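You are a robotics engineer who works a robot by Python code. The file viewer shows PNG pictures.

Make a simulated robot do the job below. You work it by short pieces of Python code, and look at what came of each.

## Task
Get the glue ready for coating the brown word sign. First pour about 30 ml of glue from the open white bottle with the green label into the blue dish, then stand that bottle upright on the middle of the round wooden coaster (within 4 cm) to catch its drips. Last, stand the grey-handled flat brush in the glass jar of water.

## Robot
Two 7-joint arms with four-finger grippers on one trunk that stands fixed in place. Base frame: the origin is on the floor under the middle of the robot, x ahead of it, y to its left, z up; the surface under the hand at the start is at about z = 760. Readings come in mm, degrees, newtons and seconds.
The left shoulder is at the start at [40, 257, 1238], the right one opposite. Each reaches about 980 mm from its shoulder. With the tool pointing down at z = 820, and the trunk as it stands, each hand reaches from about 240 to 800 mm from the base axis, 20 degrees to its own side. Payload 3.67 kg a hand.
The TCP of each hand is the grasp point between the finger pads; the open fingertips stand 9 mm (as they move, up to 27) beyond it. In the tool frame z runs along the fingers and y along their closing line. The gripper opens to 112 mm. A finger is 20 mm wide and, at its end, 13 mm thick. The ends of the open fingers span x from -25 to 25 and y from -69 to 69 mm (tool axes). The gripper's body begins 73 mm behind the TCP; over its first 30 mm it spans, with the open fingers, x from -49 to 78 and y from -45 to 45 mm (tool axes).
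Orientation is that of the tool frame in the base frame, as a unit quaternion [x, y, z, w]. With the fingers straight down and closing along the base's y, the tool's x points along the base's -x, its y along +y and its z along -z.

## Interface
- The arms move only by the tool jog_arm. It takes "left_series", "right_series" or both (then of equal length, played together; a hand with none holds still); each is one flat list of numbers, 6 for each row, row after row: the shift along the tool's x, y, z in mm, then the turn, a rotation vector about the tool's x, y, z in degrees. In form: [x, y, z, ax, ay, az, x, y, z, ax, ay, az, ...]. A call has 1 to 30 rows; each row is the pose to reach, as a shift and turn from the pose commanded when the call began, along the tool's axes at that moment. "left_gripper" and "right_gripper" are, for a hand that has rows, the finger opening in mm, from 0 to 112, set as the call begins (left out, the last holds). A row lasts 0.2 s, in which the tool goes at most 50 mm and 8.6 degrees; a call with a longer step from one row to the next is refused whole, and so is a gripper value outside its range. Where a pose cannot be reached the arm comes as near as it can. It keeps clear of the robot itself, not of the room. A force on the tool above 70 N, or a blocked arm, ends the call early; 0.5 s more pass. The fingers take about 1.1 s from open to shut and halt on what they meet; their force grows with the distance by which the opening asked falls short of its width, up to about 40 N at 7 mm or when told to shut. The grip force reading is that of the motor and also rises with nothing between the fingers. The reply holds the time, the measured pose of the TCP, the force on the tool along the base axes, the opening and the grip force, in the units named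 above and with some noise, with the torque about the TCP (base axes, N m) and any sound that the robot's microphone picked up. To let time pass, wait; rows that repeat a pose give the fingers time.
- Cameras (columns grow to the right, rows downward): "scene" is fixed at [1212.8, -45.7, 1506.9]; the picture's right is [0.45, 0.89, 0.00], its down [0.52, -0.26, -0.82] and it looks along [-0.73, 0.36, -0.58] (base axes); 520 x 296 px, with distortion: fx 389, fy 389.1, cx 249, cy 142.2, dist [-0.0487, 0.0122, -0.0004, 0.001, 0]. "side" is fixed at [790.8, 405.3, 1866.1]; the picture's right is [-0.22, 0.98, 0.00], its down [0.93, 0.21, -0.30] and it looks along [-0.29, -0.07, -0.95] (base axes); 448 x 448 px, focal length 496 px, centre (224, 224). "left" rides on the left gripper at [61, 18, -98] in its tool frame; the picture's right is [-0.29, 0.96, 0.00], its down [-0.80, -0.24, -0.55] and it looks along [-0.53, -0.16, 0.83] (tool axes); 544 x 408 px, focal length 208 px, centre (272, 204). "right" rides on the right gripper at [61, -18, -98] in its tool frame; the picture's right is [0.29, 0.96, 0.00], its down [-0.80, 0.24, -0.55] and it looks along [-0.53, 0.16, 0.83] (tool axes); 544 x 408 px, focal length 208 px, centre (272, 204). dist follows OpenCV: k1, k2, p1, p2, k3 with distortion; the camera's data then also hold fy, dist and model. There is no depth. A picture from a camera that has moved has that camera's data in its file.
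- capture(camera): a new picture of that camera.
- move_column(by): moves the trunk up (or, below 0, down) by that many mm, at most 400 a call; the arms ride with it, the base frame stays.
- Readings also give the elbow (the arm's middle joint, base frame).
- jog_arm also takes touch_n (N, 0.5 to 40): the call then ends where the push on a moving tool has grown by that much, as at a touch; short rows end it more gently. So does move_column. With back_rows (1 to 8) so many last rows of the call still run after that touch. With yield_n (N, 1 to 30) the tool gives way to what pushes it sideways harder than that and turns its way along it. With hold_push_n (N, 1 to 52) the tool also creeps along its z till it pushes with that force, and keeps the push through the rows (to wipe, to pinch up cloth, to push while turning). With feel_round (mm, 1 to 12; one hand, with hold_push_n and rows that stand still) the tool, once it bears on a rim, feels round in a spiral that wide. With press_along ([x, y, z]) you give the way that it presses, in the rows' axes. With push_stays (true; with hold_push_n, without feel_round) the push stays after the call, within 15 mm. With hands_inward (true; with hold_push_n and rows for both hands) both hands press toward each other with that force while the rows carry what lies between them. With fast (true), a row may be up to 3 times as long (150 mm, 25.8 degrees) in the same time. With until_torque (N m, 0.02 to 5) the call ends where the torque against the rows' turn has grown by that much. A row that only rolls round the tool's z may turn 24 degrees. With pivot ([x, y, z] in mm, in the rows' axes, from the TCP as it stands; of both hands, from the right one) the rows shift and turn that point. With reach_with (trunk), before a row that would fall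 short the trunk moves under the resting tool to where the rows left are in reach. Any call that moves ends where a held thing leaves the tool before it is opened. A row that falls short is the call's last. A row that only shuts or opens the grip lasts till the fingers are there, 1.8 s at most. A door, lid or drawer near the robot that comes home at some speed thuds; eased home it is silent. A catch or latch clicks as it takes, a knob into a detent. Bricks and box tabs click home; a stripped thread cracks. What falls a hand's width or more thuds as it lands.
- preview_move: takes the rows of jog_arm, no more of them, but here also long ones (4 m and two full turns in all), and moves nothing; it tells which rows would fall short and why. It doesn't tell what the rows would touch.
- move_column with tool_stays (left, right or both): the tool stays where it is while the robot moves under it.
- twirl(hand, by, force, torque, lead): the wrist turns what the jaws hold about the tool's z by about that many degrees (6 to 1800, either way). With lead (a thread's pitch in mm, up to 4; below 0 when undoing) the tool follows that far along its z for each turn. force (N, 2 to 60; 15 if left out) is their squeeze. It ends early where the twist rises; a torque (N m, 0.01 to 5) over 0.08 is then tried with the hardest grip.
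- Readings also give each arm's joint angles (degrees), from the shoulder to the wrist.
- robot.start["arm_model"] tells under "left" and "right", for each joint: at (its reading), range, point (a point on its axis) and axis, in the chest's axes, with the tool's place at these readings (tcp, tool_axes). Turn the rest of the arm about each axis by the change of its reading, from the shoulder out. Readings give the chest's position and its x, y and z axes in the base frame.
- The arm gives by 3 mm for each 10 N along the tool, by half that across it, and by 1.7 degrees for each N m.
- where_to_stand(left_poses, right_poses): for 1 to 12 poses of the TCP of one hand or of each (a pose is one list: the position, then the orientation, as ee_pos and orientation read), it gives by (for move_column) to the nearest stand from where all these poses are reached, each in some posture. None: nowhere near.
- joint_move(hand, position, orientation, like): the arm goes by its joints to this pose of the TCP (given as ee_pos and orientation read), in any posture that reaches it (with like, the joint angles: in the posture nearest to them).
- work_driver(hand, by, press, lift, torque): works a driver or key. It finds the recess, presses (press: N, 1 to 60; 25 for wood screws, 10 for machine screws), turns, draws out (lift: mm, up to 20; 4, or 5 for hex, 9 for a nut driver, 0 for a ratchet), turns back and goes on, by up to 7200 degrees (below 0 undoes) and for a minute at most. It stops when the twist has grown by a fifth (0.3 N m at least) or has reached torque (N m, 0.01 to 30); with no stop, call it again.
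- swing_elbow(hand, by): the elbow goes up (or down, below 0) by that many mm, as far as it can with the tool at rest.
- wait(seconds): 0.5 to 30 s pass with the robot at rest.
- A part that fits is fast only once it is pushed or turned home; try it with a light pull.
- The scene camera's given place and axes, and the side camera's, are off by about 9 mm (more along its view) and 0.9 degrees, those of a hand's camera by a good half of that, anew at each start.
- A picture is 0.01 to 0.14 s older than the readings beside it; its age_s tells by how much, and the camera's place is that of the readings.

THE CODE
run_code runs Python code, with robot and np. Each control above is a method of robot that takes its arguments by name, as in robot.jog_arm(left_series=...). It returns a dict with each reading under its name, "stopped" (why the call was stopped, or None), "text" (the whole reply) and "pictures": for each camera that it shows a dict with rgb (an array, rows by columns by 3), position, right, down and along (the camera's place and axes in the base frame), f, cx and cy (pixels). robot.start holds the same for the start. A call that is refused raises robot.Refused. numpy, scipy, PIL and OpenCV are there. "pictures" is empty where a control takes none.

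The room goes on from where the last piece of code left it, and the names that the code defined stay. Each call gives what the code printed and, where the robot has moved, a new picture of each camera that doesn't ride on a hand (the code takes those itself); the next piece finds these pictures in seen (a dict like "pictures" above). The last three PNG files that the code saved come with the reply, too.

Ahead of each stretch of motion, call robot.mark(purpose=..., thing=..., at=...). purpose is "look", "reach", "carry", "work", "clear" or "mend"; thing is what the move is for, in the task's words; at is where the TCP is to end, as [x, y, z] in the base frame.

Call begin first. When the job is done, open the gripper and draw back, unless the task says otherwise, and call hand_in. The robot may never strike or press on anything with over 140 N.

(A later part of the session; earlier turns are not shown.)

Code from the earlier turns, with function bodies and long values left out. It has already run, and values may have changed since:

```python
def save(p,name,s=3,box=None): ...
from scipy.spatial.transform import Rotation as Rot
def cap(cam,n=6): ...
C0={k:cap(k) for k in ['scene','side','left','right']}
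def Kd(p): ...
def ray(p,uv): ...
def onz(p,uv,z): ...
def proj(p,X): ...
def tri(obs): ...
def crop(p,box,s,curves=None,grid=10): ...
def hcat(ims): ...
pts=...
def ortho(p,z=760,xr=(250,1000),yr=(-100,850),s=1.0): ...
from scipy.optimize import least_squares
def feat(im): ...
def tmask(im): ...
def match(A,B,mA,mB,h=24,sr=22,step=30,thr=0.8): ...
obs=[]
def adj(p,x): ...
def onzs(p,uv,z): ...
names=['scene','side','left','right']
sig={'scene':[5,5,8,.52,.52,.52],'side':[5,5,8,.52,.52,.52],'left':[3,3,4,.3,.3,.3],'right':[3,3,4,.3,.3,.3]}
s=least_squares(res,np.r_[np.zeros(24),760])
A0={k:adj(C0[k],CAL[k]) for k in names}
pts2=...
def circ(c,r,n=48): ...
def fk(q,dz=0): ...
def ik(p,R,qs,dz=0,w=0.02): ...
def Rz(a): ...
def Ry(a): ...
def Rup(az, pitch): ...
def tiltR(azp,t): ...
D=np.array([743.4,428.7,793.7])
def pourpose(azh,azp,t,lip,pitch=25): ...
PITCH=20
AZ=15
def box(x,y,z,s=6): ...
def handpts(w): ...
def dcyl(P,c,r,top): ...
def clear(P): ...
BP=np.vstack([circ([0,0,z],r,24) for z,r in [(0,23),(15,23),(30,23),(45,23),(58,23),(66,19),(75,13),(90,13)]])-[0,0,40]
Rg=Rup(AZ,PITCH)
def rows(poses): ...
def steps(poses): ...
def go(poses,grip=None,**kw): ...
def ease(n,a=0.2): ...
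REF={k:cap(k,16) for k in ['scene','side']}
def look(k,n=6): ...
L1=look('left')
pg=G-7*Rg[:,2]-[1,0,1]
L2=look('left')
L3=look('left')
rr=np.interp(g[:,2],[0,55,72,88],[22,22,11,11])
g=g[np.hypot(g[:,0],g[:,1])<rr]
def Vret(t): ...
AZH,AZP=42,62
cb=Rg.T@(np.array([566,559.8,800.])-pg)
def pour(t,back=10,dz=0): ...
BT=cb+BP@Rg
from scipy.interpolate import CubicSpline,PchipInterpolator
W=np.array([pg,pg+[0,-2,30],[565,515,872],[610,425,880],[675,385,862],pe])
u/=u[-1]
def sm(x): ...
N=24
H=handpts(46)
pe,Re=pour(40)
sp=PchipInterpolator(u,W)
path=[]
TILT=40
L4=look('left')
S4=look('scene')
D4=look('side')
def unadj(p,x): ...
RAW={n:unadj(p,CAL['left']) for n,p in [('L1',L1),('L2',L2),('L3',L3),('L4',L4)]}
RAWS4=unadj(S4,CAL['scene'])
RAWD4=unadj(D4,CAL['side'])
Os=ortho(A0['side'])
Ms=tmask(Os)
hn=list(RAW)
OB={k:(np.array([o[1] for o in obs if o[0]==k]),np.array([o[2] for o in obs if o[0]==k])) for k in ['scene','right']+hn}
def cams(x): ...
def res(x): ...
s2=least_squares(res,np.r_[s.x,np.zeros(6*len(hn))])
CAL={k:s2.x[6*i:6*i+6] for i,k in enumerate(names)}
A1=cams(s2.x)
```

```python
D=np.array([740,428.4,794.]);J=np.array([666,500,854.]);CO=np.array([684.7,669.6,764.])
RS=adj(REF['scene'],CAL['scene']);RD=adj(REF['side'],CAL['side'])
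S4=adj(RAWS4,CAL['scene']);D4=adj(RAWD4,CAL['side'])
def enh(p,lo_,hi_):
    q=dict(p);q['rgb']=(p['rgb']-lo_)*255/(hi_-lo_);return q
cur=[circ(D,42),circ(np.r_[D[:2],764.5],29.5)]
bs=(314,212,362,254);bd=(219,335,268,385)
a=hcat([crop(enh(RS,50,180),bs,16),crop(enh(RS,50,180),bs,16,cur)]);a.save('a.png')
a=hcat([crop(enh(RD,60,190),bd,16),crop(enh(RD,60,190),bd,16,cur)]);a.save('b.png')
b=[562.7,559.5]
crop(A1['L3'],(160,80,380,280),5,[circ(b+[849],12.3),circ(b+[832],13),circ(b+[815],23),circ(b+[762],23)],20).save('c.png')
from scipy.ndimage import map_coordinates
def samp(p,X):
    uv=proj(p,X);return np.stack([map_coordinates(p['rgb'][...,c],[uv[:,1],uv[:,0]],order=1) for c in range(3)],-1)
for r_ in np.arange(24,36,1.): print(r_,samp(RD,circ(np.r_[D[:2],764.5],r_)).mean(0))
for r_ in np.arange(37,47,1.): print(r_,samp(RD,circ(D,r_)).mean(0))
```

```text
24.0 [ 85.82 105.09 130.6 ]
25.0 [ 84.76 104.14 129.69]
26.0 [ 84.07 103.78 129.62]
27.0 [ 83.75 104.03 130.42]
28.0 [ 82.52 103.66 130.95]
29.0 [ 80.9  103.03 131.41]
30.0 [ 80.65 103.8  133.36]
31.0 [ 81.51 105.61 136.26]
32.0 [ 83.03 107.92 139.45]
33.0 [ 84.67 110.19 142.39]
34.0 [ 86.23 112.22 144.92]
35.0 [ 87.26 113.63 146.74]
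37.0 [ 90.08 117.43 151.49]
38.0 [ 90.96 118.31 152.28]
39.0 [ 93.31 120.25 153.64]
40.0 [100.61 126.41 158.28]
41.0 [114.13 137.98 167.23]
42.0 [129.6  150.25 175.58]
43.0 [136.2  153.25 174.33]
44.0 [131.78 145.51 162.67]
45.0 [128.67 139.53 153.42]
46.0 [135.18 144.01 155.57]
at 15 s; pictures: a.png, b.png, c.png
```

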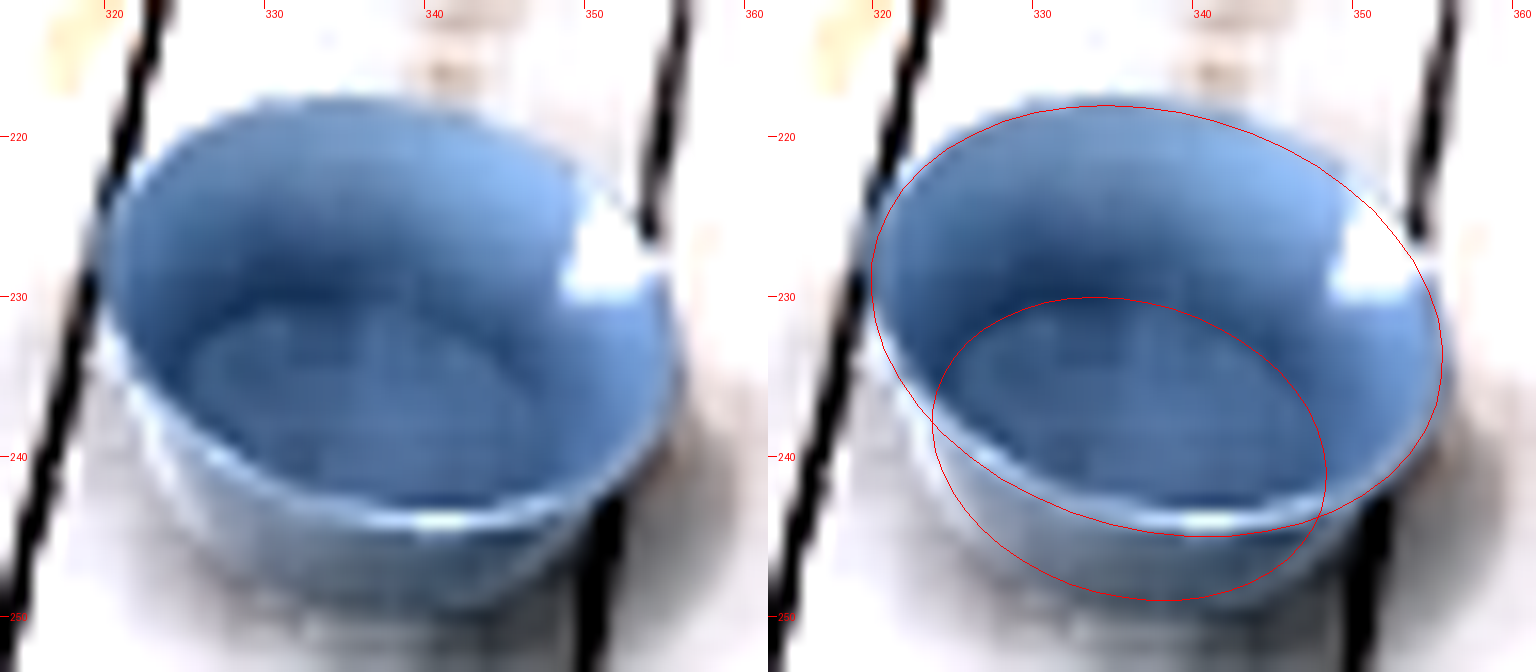

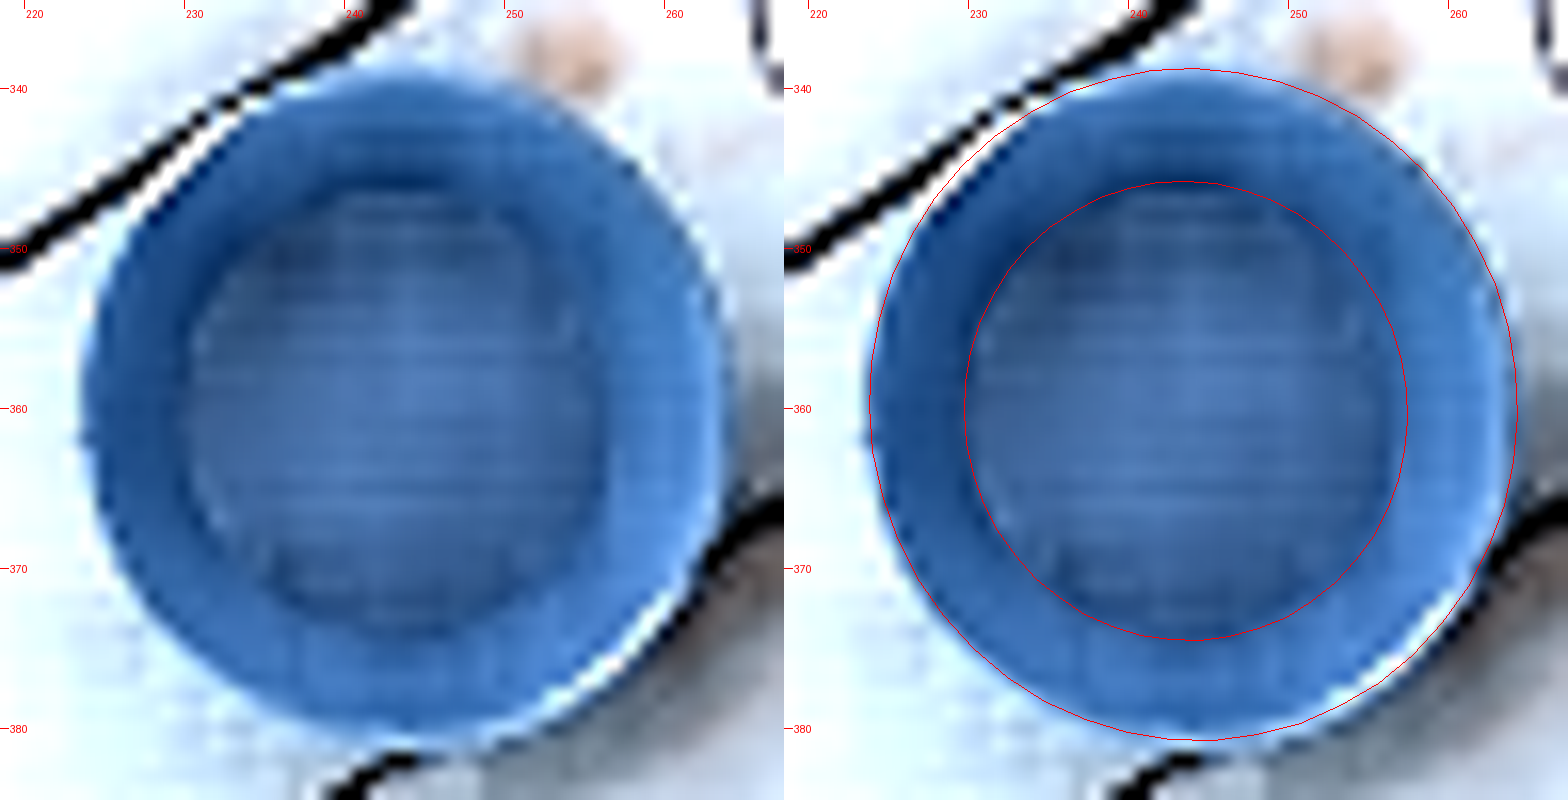

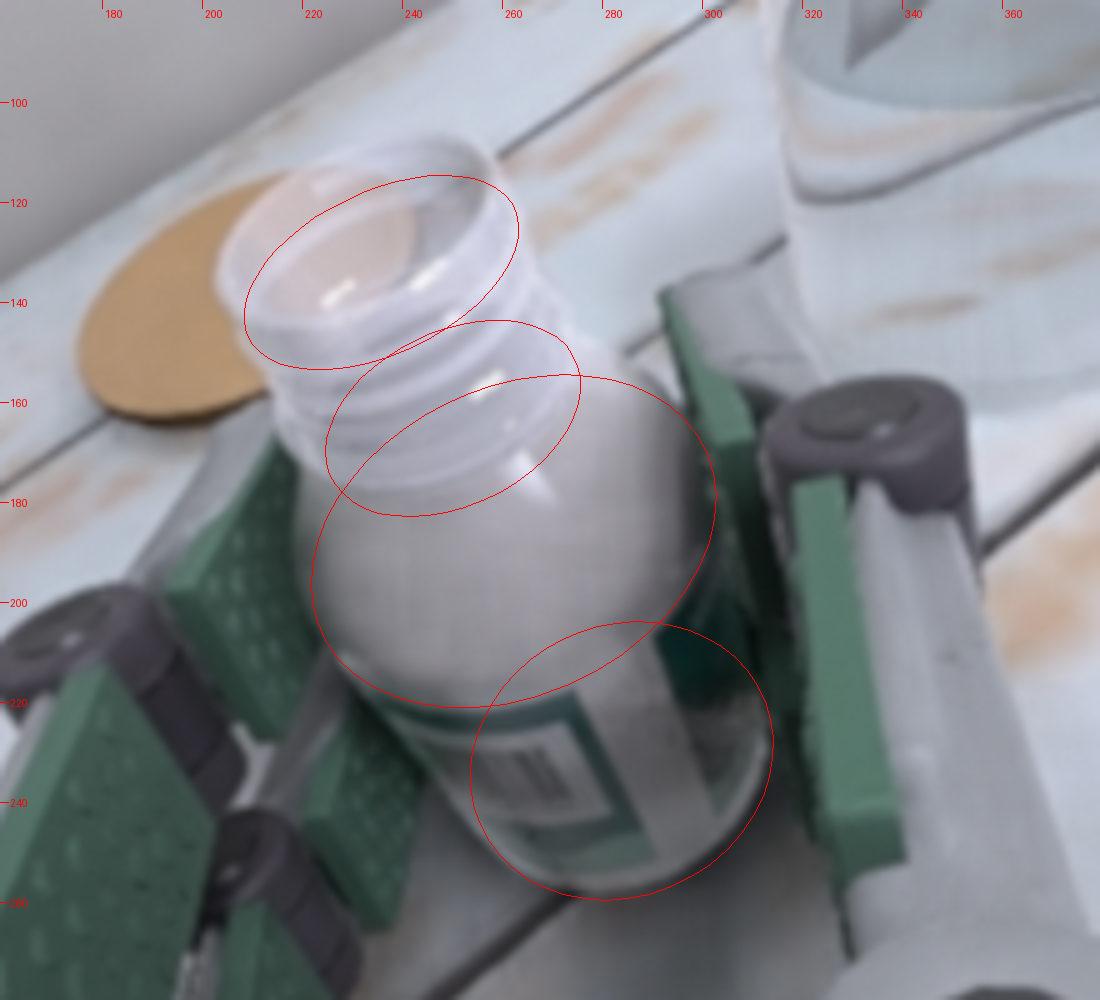

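```python
cb=Rg.T@(np.array([564,560.3,801.])-pg)
def level(h): return circ(np.r_[D[:2],764+h],28.7+.39*h)
def vol(h): r0=28.7;r1=r0+.39*h;return np.pi*h*(r0*r0+r0*r1+r1*r1)/3000
HIST=[]
def show(n=1):
    S=look('scene',n);L=look('left',n);Dd=look('side',n);HIST.append((TILT,S,L,Dd))
    crop(L,(100,0,380,200),5,None,20).save('a.png')
    hcat([crop(S,(305,195,370,260),12),crop(Dd,(212,328,277,393),12)]).save('b.png')
    return S,L,Dd
def tilt(t1,n,hold=0):
    global TILT
    ps=[pour(TILT+(t1-TILT)*s_) for s_ in ease(n,.3)]
    r=go(ps+[ps[-1]]*hold);TILT=t1
    if hold>1: print(r.get('left_mean force'))
    return r
robot.mark(purpose='work',thing='pour about 30 ml of glue into the blue dish',at=[float(v) for v in pour(80)[0]])
r=tilt(56,9);_=show()
```

```text
t 17.6 stop None pos [711.  376.2 839.5] err [0.25 0.46 2.22] [ 0.2  -0.07  0.34] F [-0.2, 0.5, -1.4] w 45.3 23.4 q [43.6, 45.0, -46.2, 79.3, 47.4, -70.3, -103.4]
at 19 s; pictures: scene, side, a.png, b.png
```

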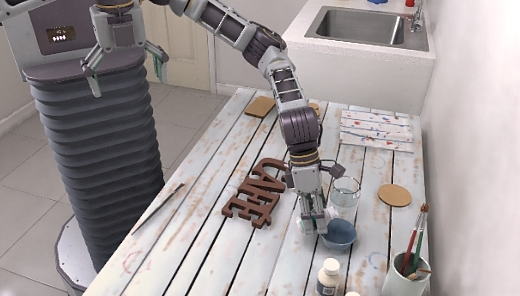

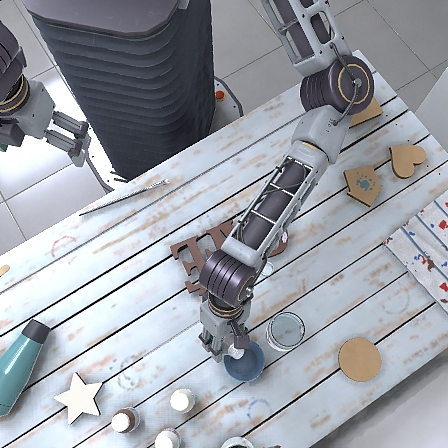

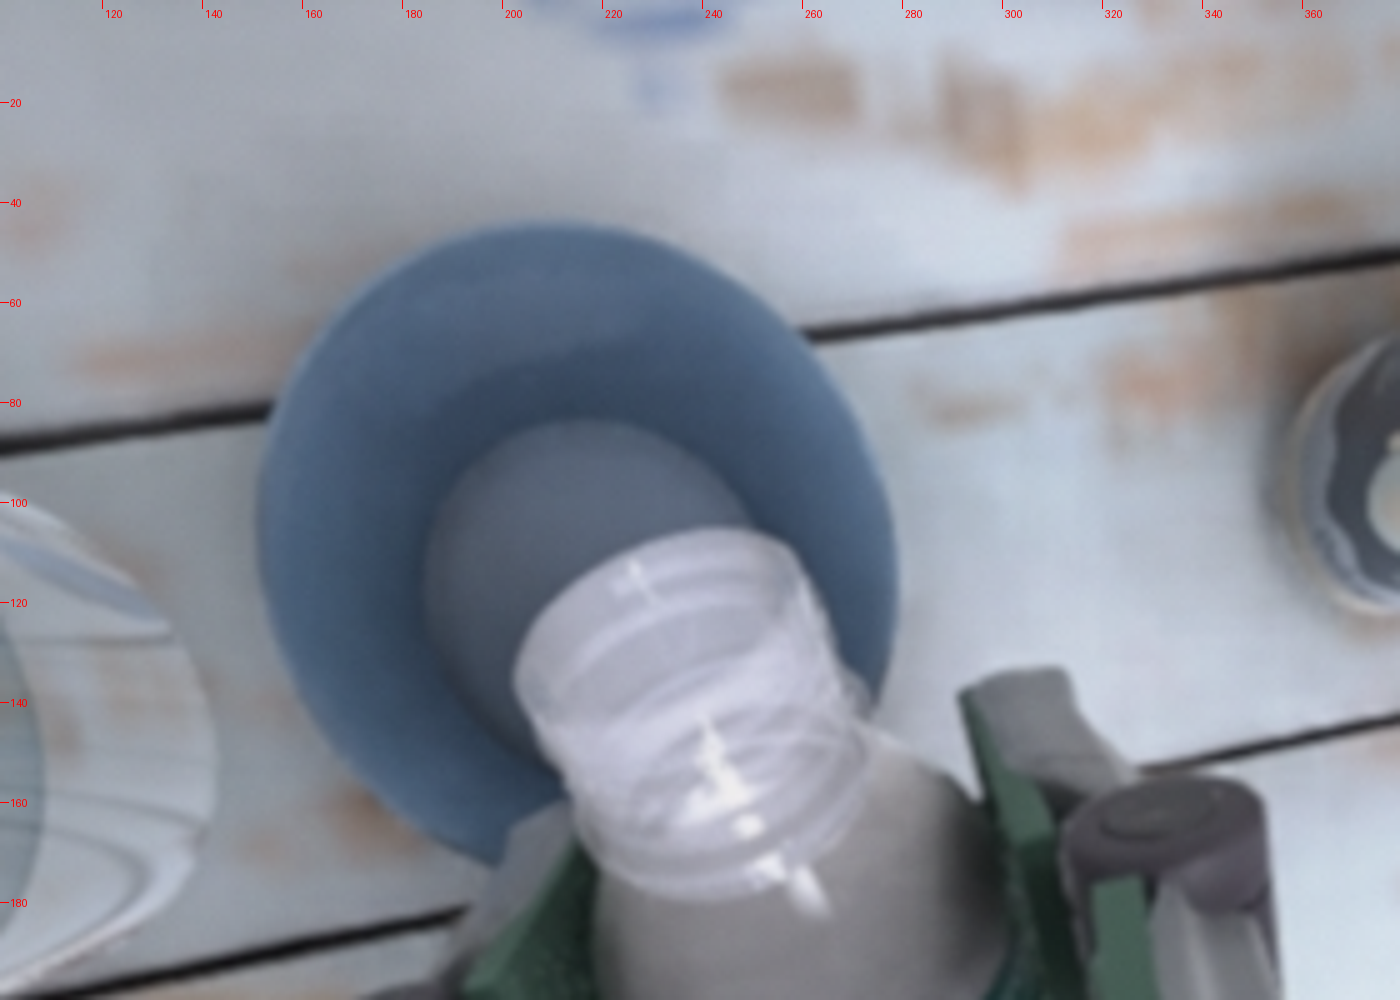

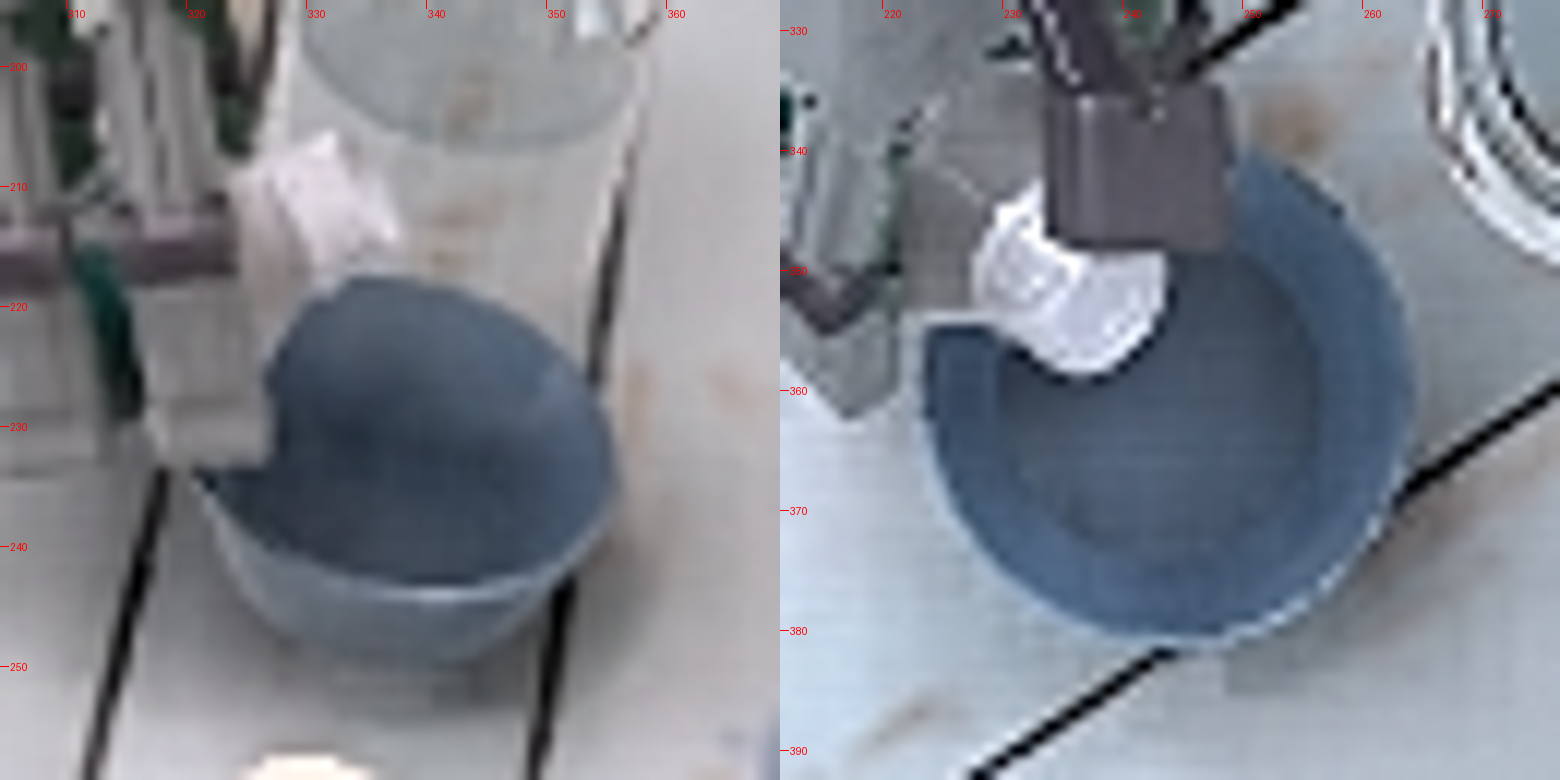

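```python
def edgepts(p,c,r0,r1,angs,fun,sign=1):
    out=[];rs=np.arange(r0,r1,.1)
    from scipy.ndimage import gaussian_filter1d
    for a in np.radians(angs):
        X=np.array(c)+np.outer(rs,[np.cos(a),np.sin(a),0]);v=fun(samp(p,X))
        d=sign*gaussian_filter1d(v,5,order=1);k=d.argmax();out.append(np.r_[proj(p,X[k])[0],d[k]])
    return np.array(out)
def fitc(P):
    f=lambda x:np.hypot(P[:,0]-x[0],P[:,1]-x[1])-x[2]
    s=least_squares(f,[D[0],D[1],35],loss='cauchy',f_scale=.3);return s.x,np.median(abs(s.fun))
L5=HIST[-1][2]
e=edgepts(L5,D,37,50,np.arange(-50,190,5),lambda v:v[:,0]);ef=edgepts(L5,np.r_[D[:2],764],24,33,np.arange(10,180,5),lambda v:v[:,0]/v[:,2],-1)
for z in (792,794,796): print('rim',z,fitc(onzs(L5,e[:,:2],z)))
for z in (760,762,764,766,768): print('floor',z,fitc(onzs(L5,ef[:,:2],z)))
print(L5['position'])
Dd=HIST[-1][3]
print('side rim',fitc(onzs(Dd,edgepts(Dd,D,37,50,np.arange(-70,150,5),lambda v:v[:,0])[:,:2],794)))
r=tilt(64,6);_=show()
```

```text
rim 792 (array([739.98, 427.17,  44.04]), np.float64(0.23875328708546206))
rim 794 (array([739.77, 426.94,  43.5 ]), np.float64(0.23582597724555043))
rim 796 (array([739.56, 426.71,  42.96]), np.float64(0.23290349038687452))
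floor 760 (array([740.32, 427.69,  29.33]), np.float64(0.08581223444582875))
floor 762 (array([740.15, 427.49,  29.03]), np.float64(0.08494570676985269))
floor 764 (array([739.97, 427.3 ,  28.72]), np.float64(0.0840790661424844))
floor 766 (array([739.79, 427.1 ,  28.42]), np.float64(0.08321230768947352))
floor 768 (array([739.62, 426.9 ,  28.12]), np.float64(0.08234543218085122))
[723.04 408.52 955.44]
side rim (array([739.44, 427.28,  42.21]), np.float64(0.42666512294440295))
t 24.2 stop None pos [709.3 374.1 838.6] err [-0.87 -0.54  0.08] [-0.06 -0.07  0.21] F [-0.2, 0.8, -1.1] w 45.3 23.2 q [44.1, 44.0, -43.5, 75.4, 55.8, -71.8, -107.9]
at 25 s; pictures: scene, side, a.png, b.png
```

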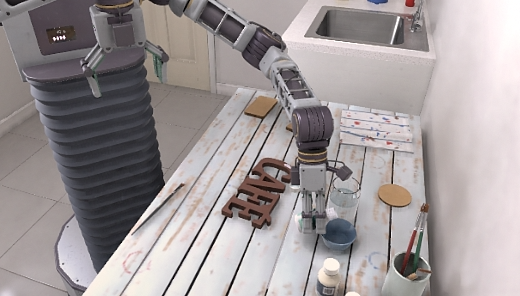

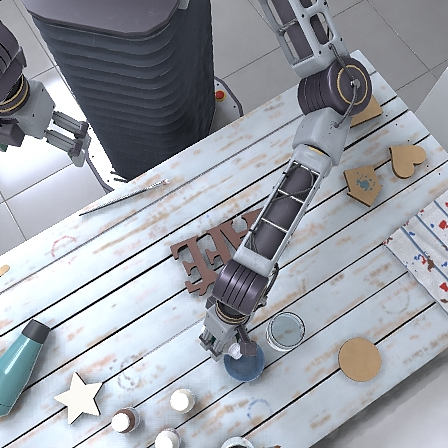

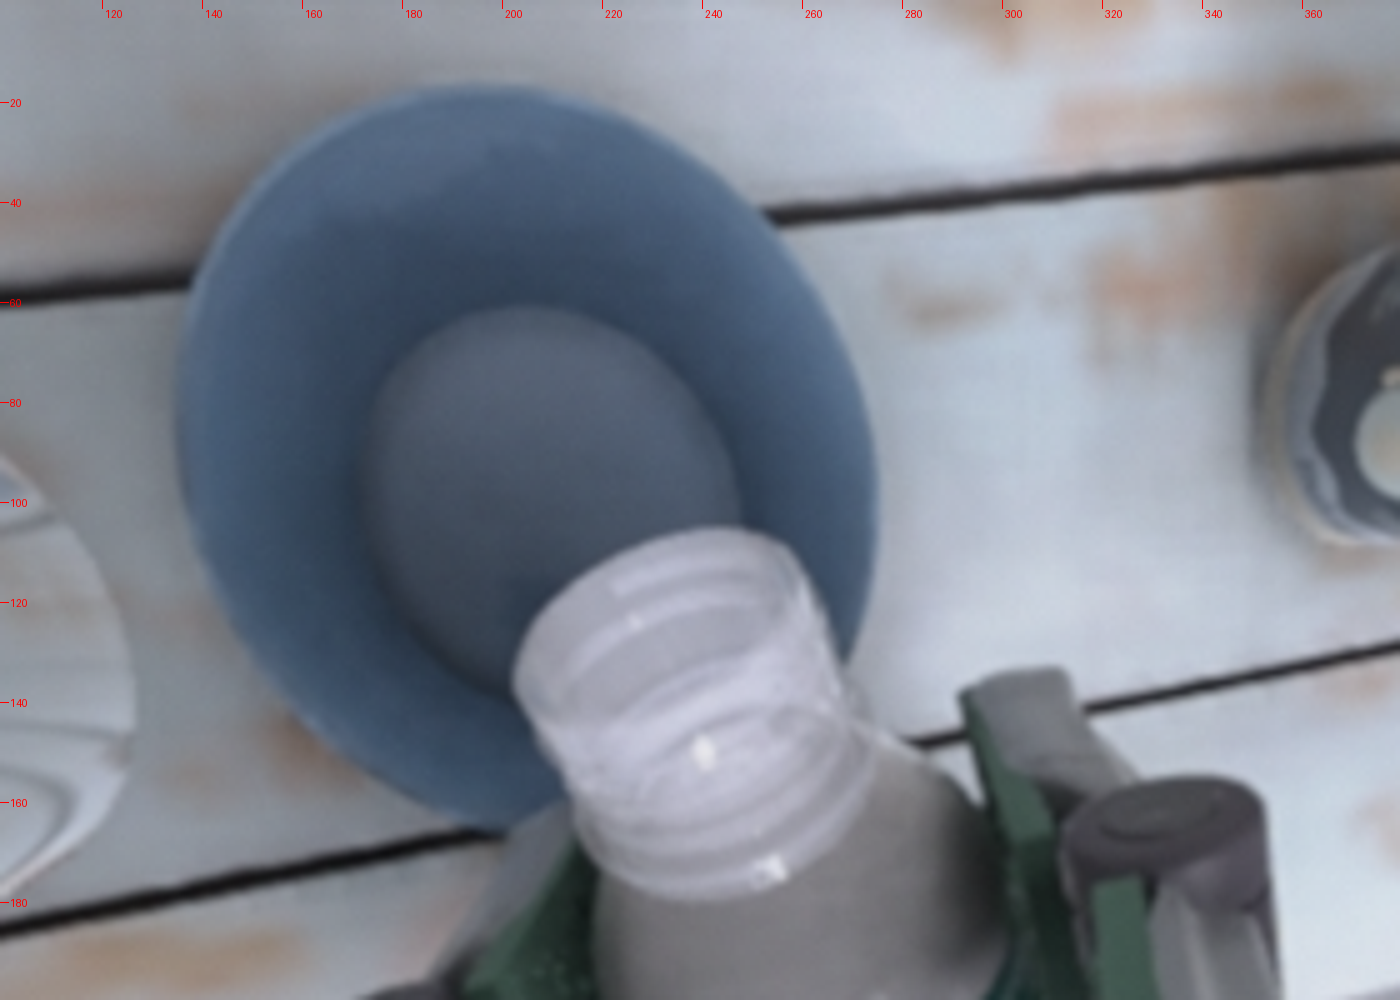

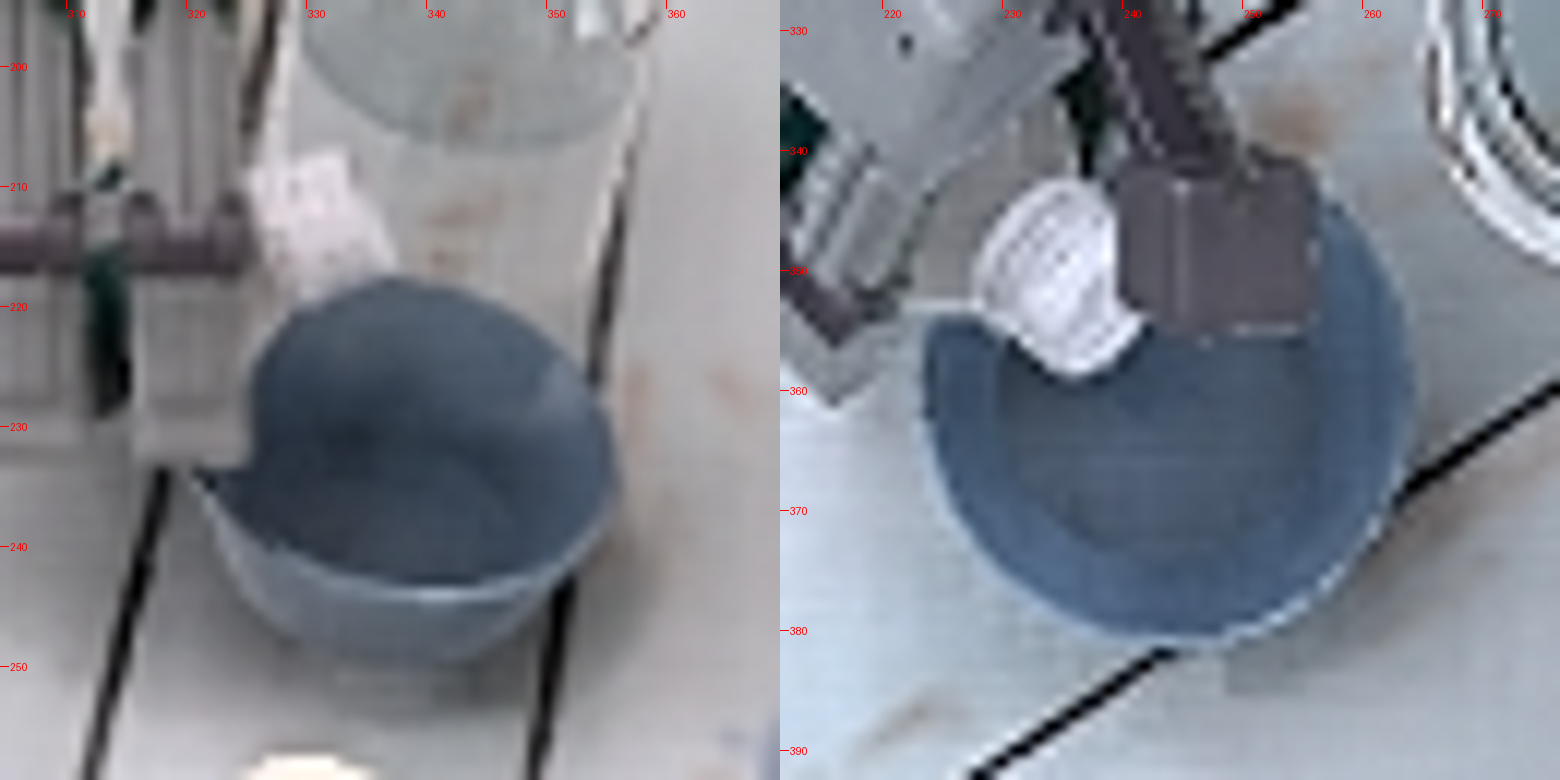

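```python
from scipy.ndimage import gaussian_filter1d
def fproj(p,X):
    Y=(X-p['position'])@np.array([p['right'],p['down'],p['along']]).T;x=Y[...,:2]/Y[...,2:]
    if 'dist' in p:
        k1,k2,p1,p2,_=p['dist'];r2=(x**2).sum(-1);a,b=x[...,0],x[...,1];f=1+k1*r2+k2*r2*r2
        x=np.stack([a*f+2*p1*a*b+p2*(r2+2*a*a),b*f+p1*(r2+2*b*b)+2*p2*a*b],-1)
    return x*[p['f'],p.get('fy',p['f'])]+[p['cx'],p['cy']]
def fs(p,X,c=0):
    uv=fproj(p,X);return map_coordinates(np.asarray(p['rgb'][...,c],float),[uv[...,1],uv[...,0]],order=1,mode='nearest')
def lev_scene(S):
    hs=np.arange(-4,22,.1)[:,None];a=np.radians(np.arange(70,115,3))[None]
    r=28.7+.39*hs;X=np.stack([D[0]+r*np.cos(a),D[1]+r*np.sin(a),764+hs+0*a],-1)
    v=fs(S,X).mean(1);d=-gaussian_filter1d(v,8,order=1);k=d.argmax()
    return round(hs[k,0],1),round(vol(hs[k,0]),1),round(d[k],2)
def lev_hand(L):
    rs=np.arange(15,41,.1)[:,None];a=np.radians(np.arange(-20,200,5))[None]
    X=np.stack([D[0]+rs*np.cos(a),D[1]+rs*np.sin(a),764+0*rs*a],-1)
    d=-gaussian_filter1d(fs(L,X),5,axis=0,order=1);k=d.argmax(0);P=X[k,np.arange(a.size)]
    uv=fproj(L,P);P=P[uv[:,1]>4]
    x,e=fitc(P);zc=L['position'][2]-764;hs=np.arange(-10,25,.05)
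    h=np.interp(x[2],(28.7+.39*hs)*zc/(zc-hs),hs)
    return round(h,1),round(vol(h),1),x,round(e,2),round(np.median(d.max(0)),2)
r=tilt(71,6);S,L,Dd=show();print(lev_scene(S),lev_hand(L))
```

```text
t 30.6 stop None pos [710.  375.3 843.4] err [-0.04  0.9   2.3 ] [0.04 0.07 0.31] F [1.0, 0.9, -1.3] w 45.3 23.6 q [45.0, 42.8, -41.1, 70.7, 62.6, -73.9, -112.1]
(np.float64(-0.4), np.float64(-1.0), np.float64(0.19)) (np.float64(-2.7), np.float64(-6.8), array([742.29, 428.87,  27.22]), np.float64(0.34), np.float64(0.57))
at 32 s; pictures: scene, side, a.png, b.png
```

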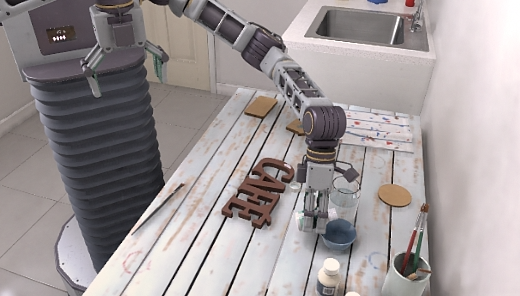

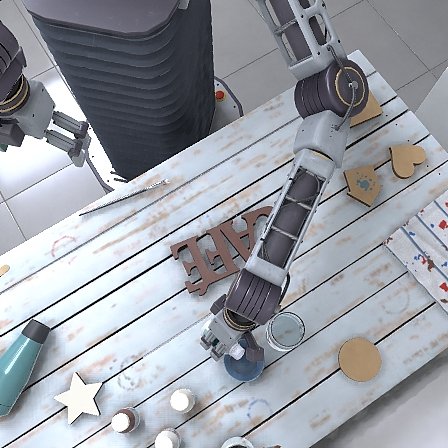

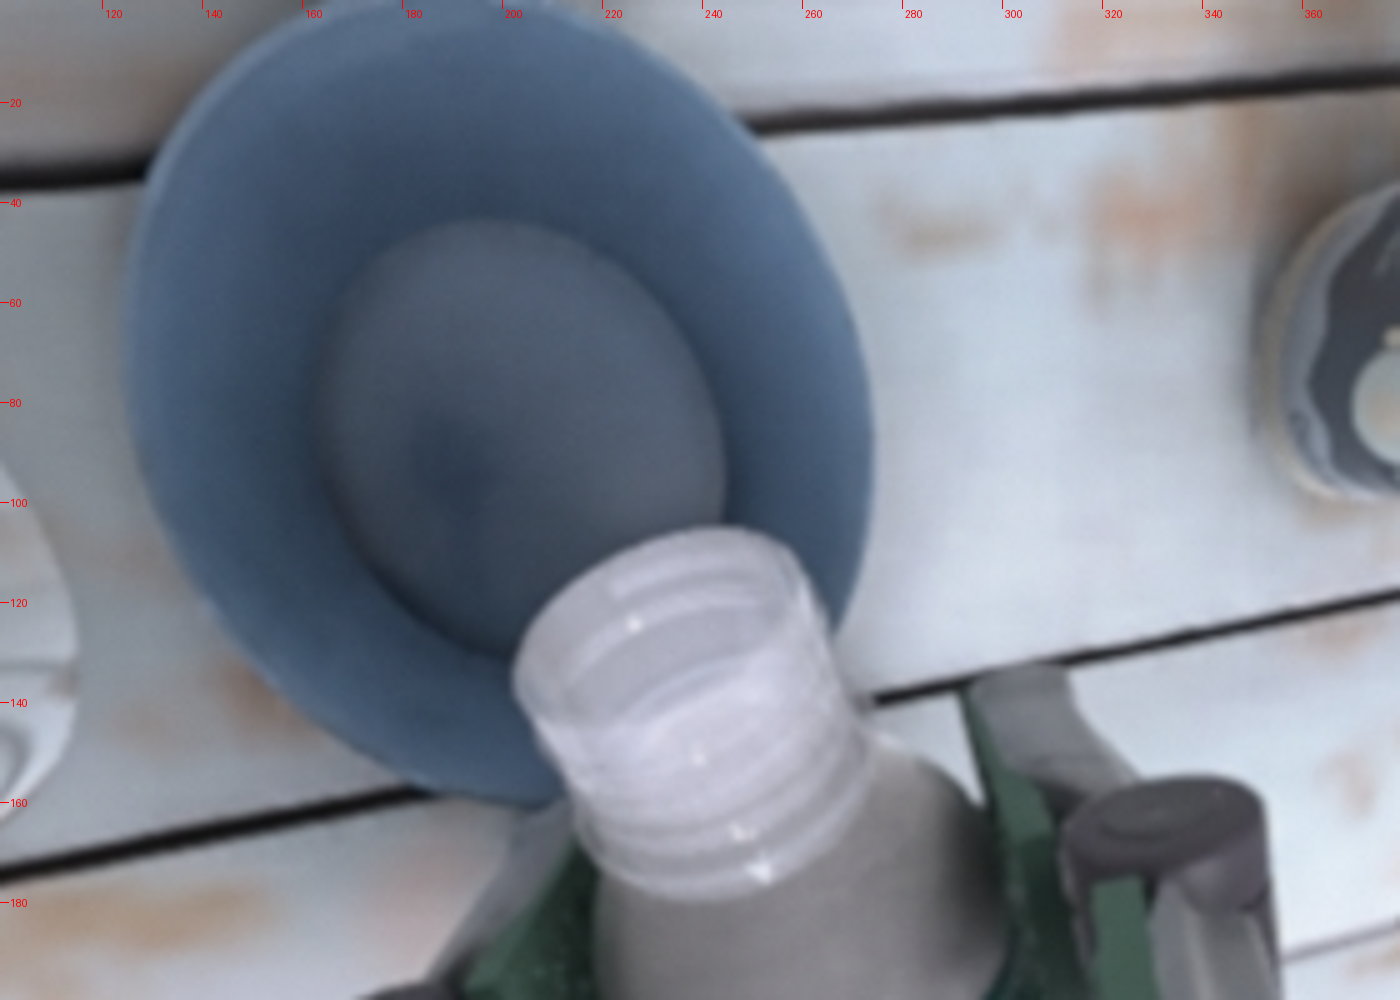

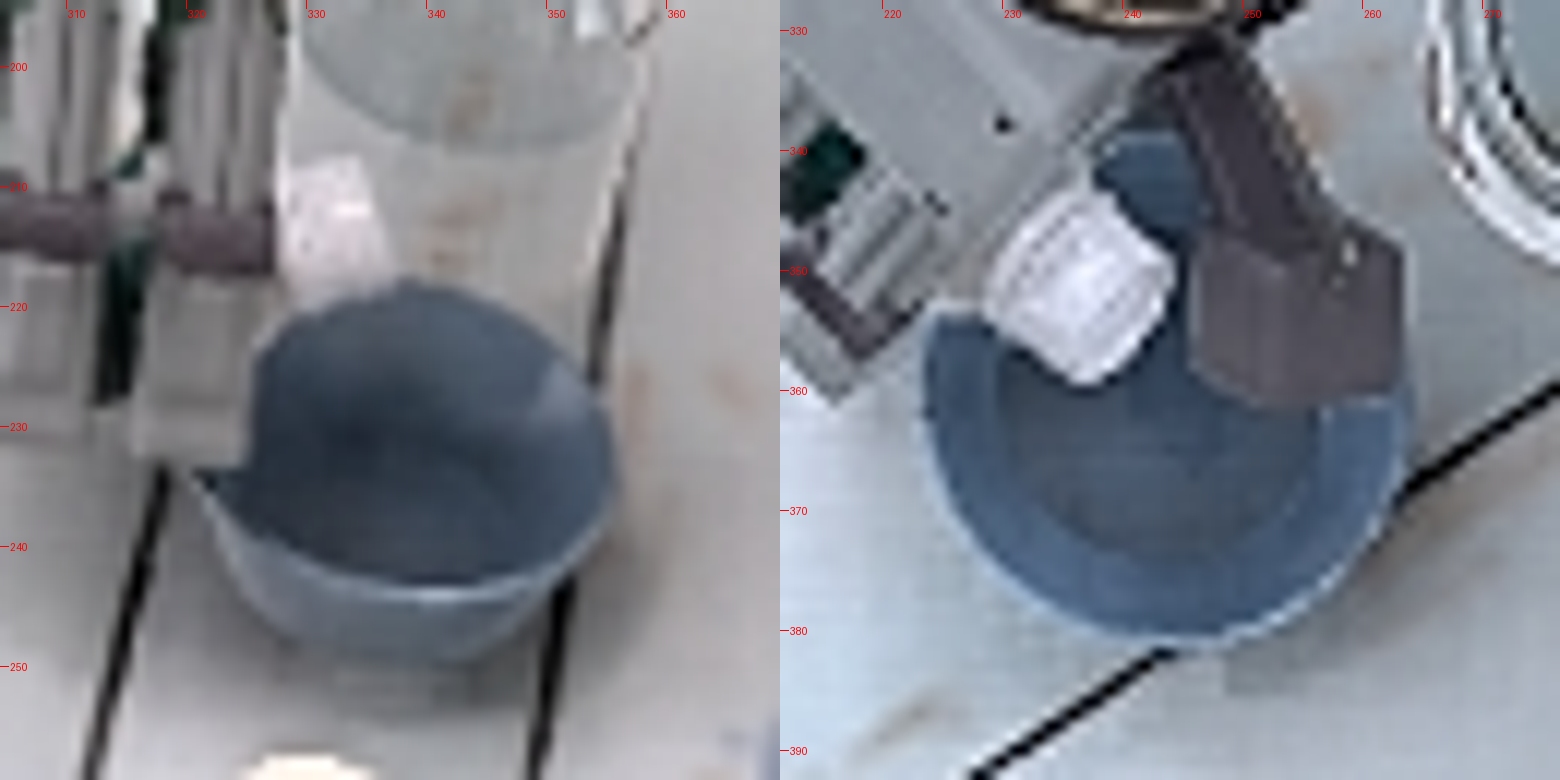

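```python
r=tilt(78,6);S,L,Dd=show();print(lev_scene(S),lev_hand(L))
```

```text
t 37.0 stop None pos [710.  376.2 845. ] err [-0.28  1.35  0.53] [-0.13 -0.13  0.26] F [-0.3, -0.4, -1.0] w 45.3 22.8 q [46.2, 41.2, -38.8, 65.3, 68.5, -76.7, -116.0]
(np.float64(-0.6), np.float64(-1.5), np.float64(0.16)) (np.float64(-2.4), np.float64(-6.0), array([740.95, 427.9 ,  27.39]), np.float64(0.27), np.float64(0.44))
at 38 s; pictures: scene, side, a.png, b.png
```

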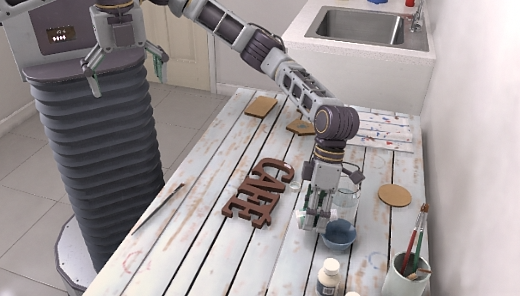

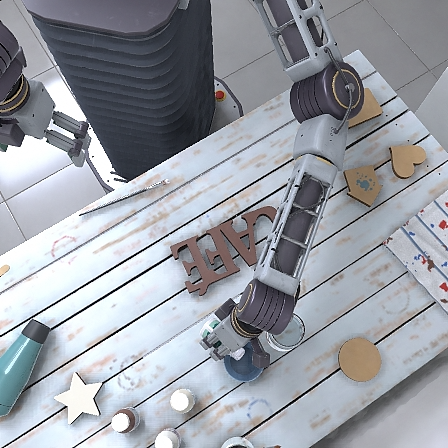

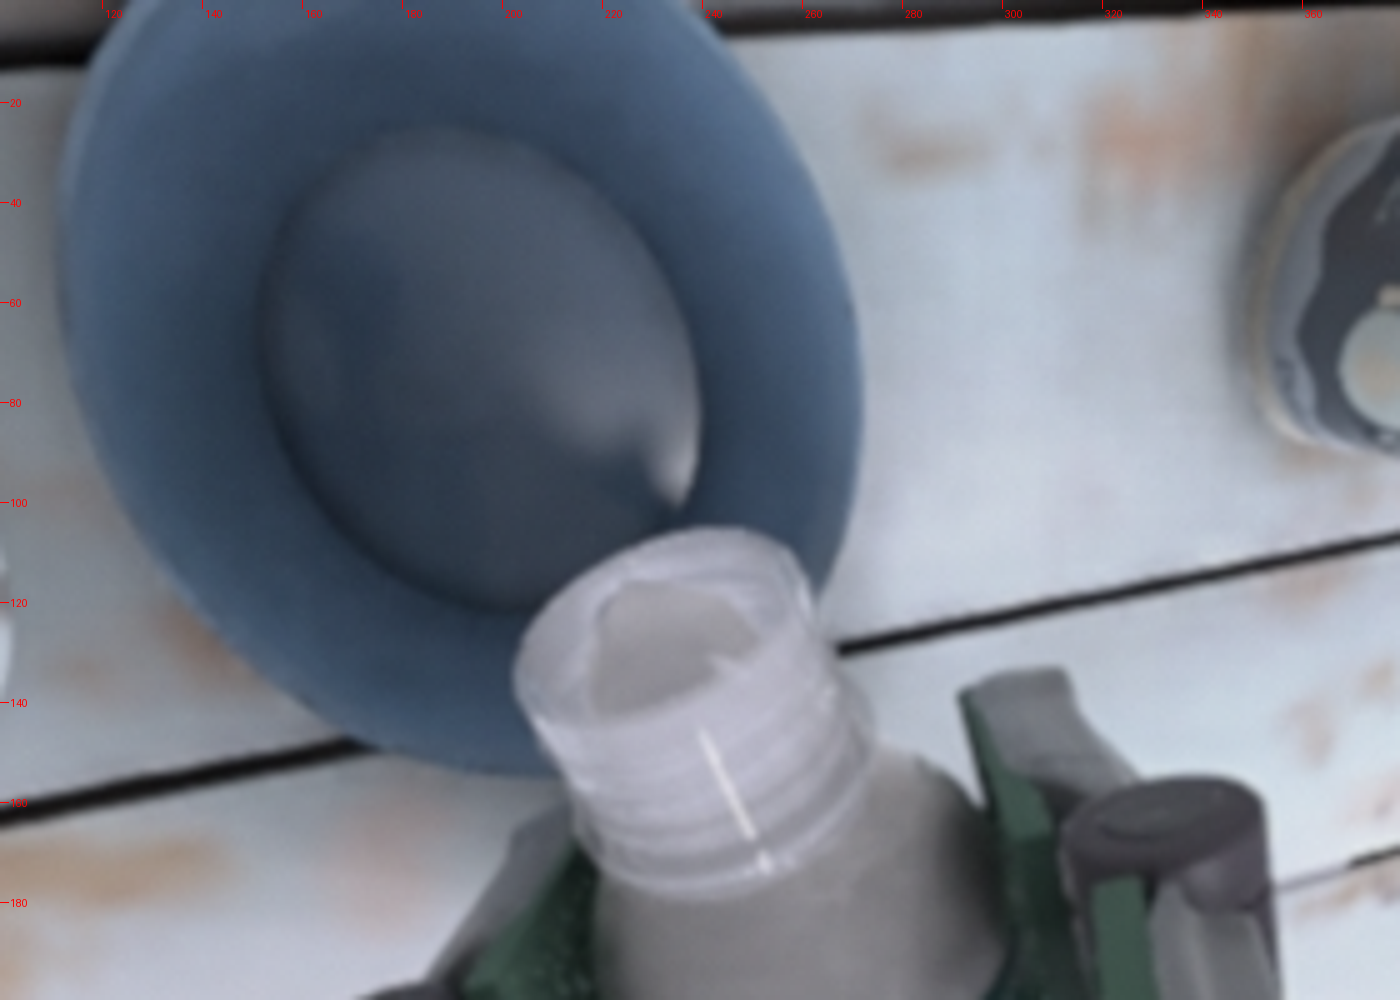

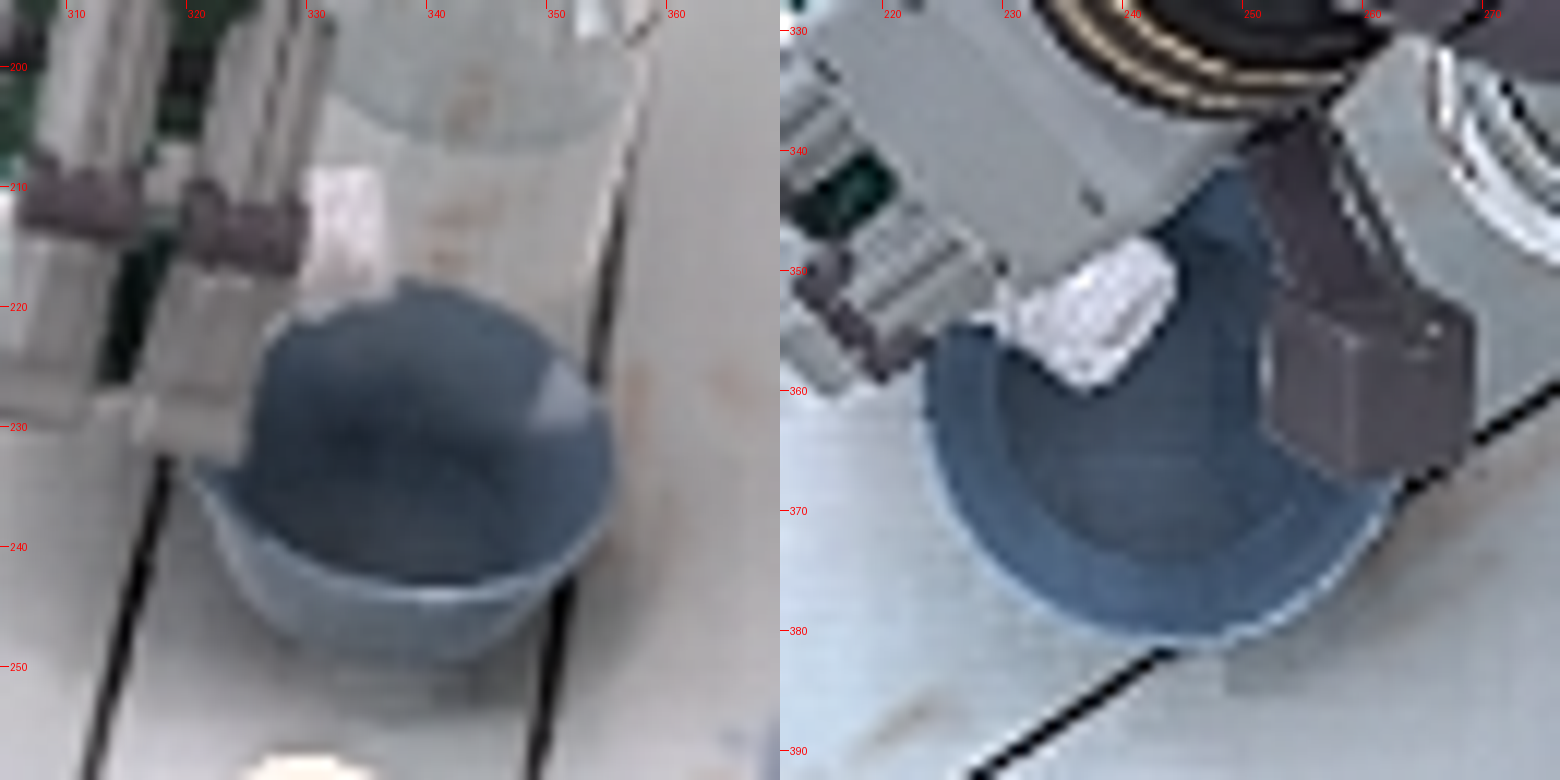

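```python
r=tilt(85,6)
def meas():
    a=robot.capture(camera='scene');b=robot.capture(camera='left')
    S=adj(a['pictures']['scene'],CAL['scene']);L=adj(b['pictures']['left'],CAL['left'])
    m1=lev_scene(S);m2=lev_hand(L)
    print(b.get('t'),[float(v) for v in m1],float(m2[0]),float(m2[1]),m2[2],float(m2[3]),float(m2[4]));return m1,m2
meas();meas()
S,L,Dd=show();print(lev_scene(S),lev_hand(L))
```

```text
t 43.6 stop None pos [710.6 377.1 850. ] err [-0.27  1.13  1.21] [-0.03 -0.05  0.32] F [0.3, 0.6, -1.4] w 45.3 22.9 q [48.0, 39.1, -36.7, 59.0, 73.7, -80.3, -119.8]
None [-3.5, -8.6, 0.01] -1.6 -4.1 [742.6  426.55  27.81] 0.41 0.6
None [-3.4, -8.4, 0.01] -1.0 -2.6 [742.22 425.66  28.13] 0.52 0.69
(np.float64(-3.8), np.float64(-9.3), np.float64(0.0)) (np.float64(-0.8), np.float64(-2.1), array([742.08, 425.67,  28.25]), np.float64(0.53), np.float64(0.76))
at 46 s; pictures: scene, side, a.png, b.png
```

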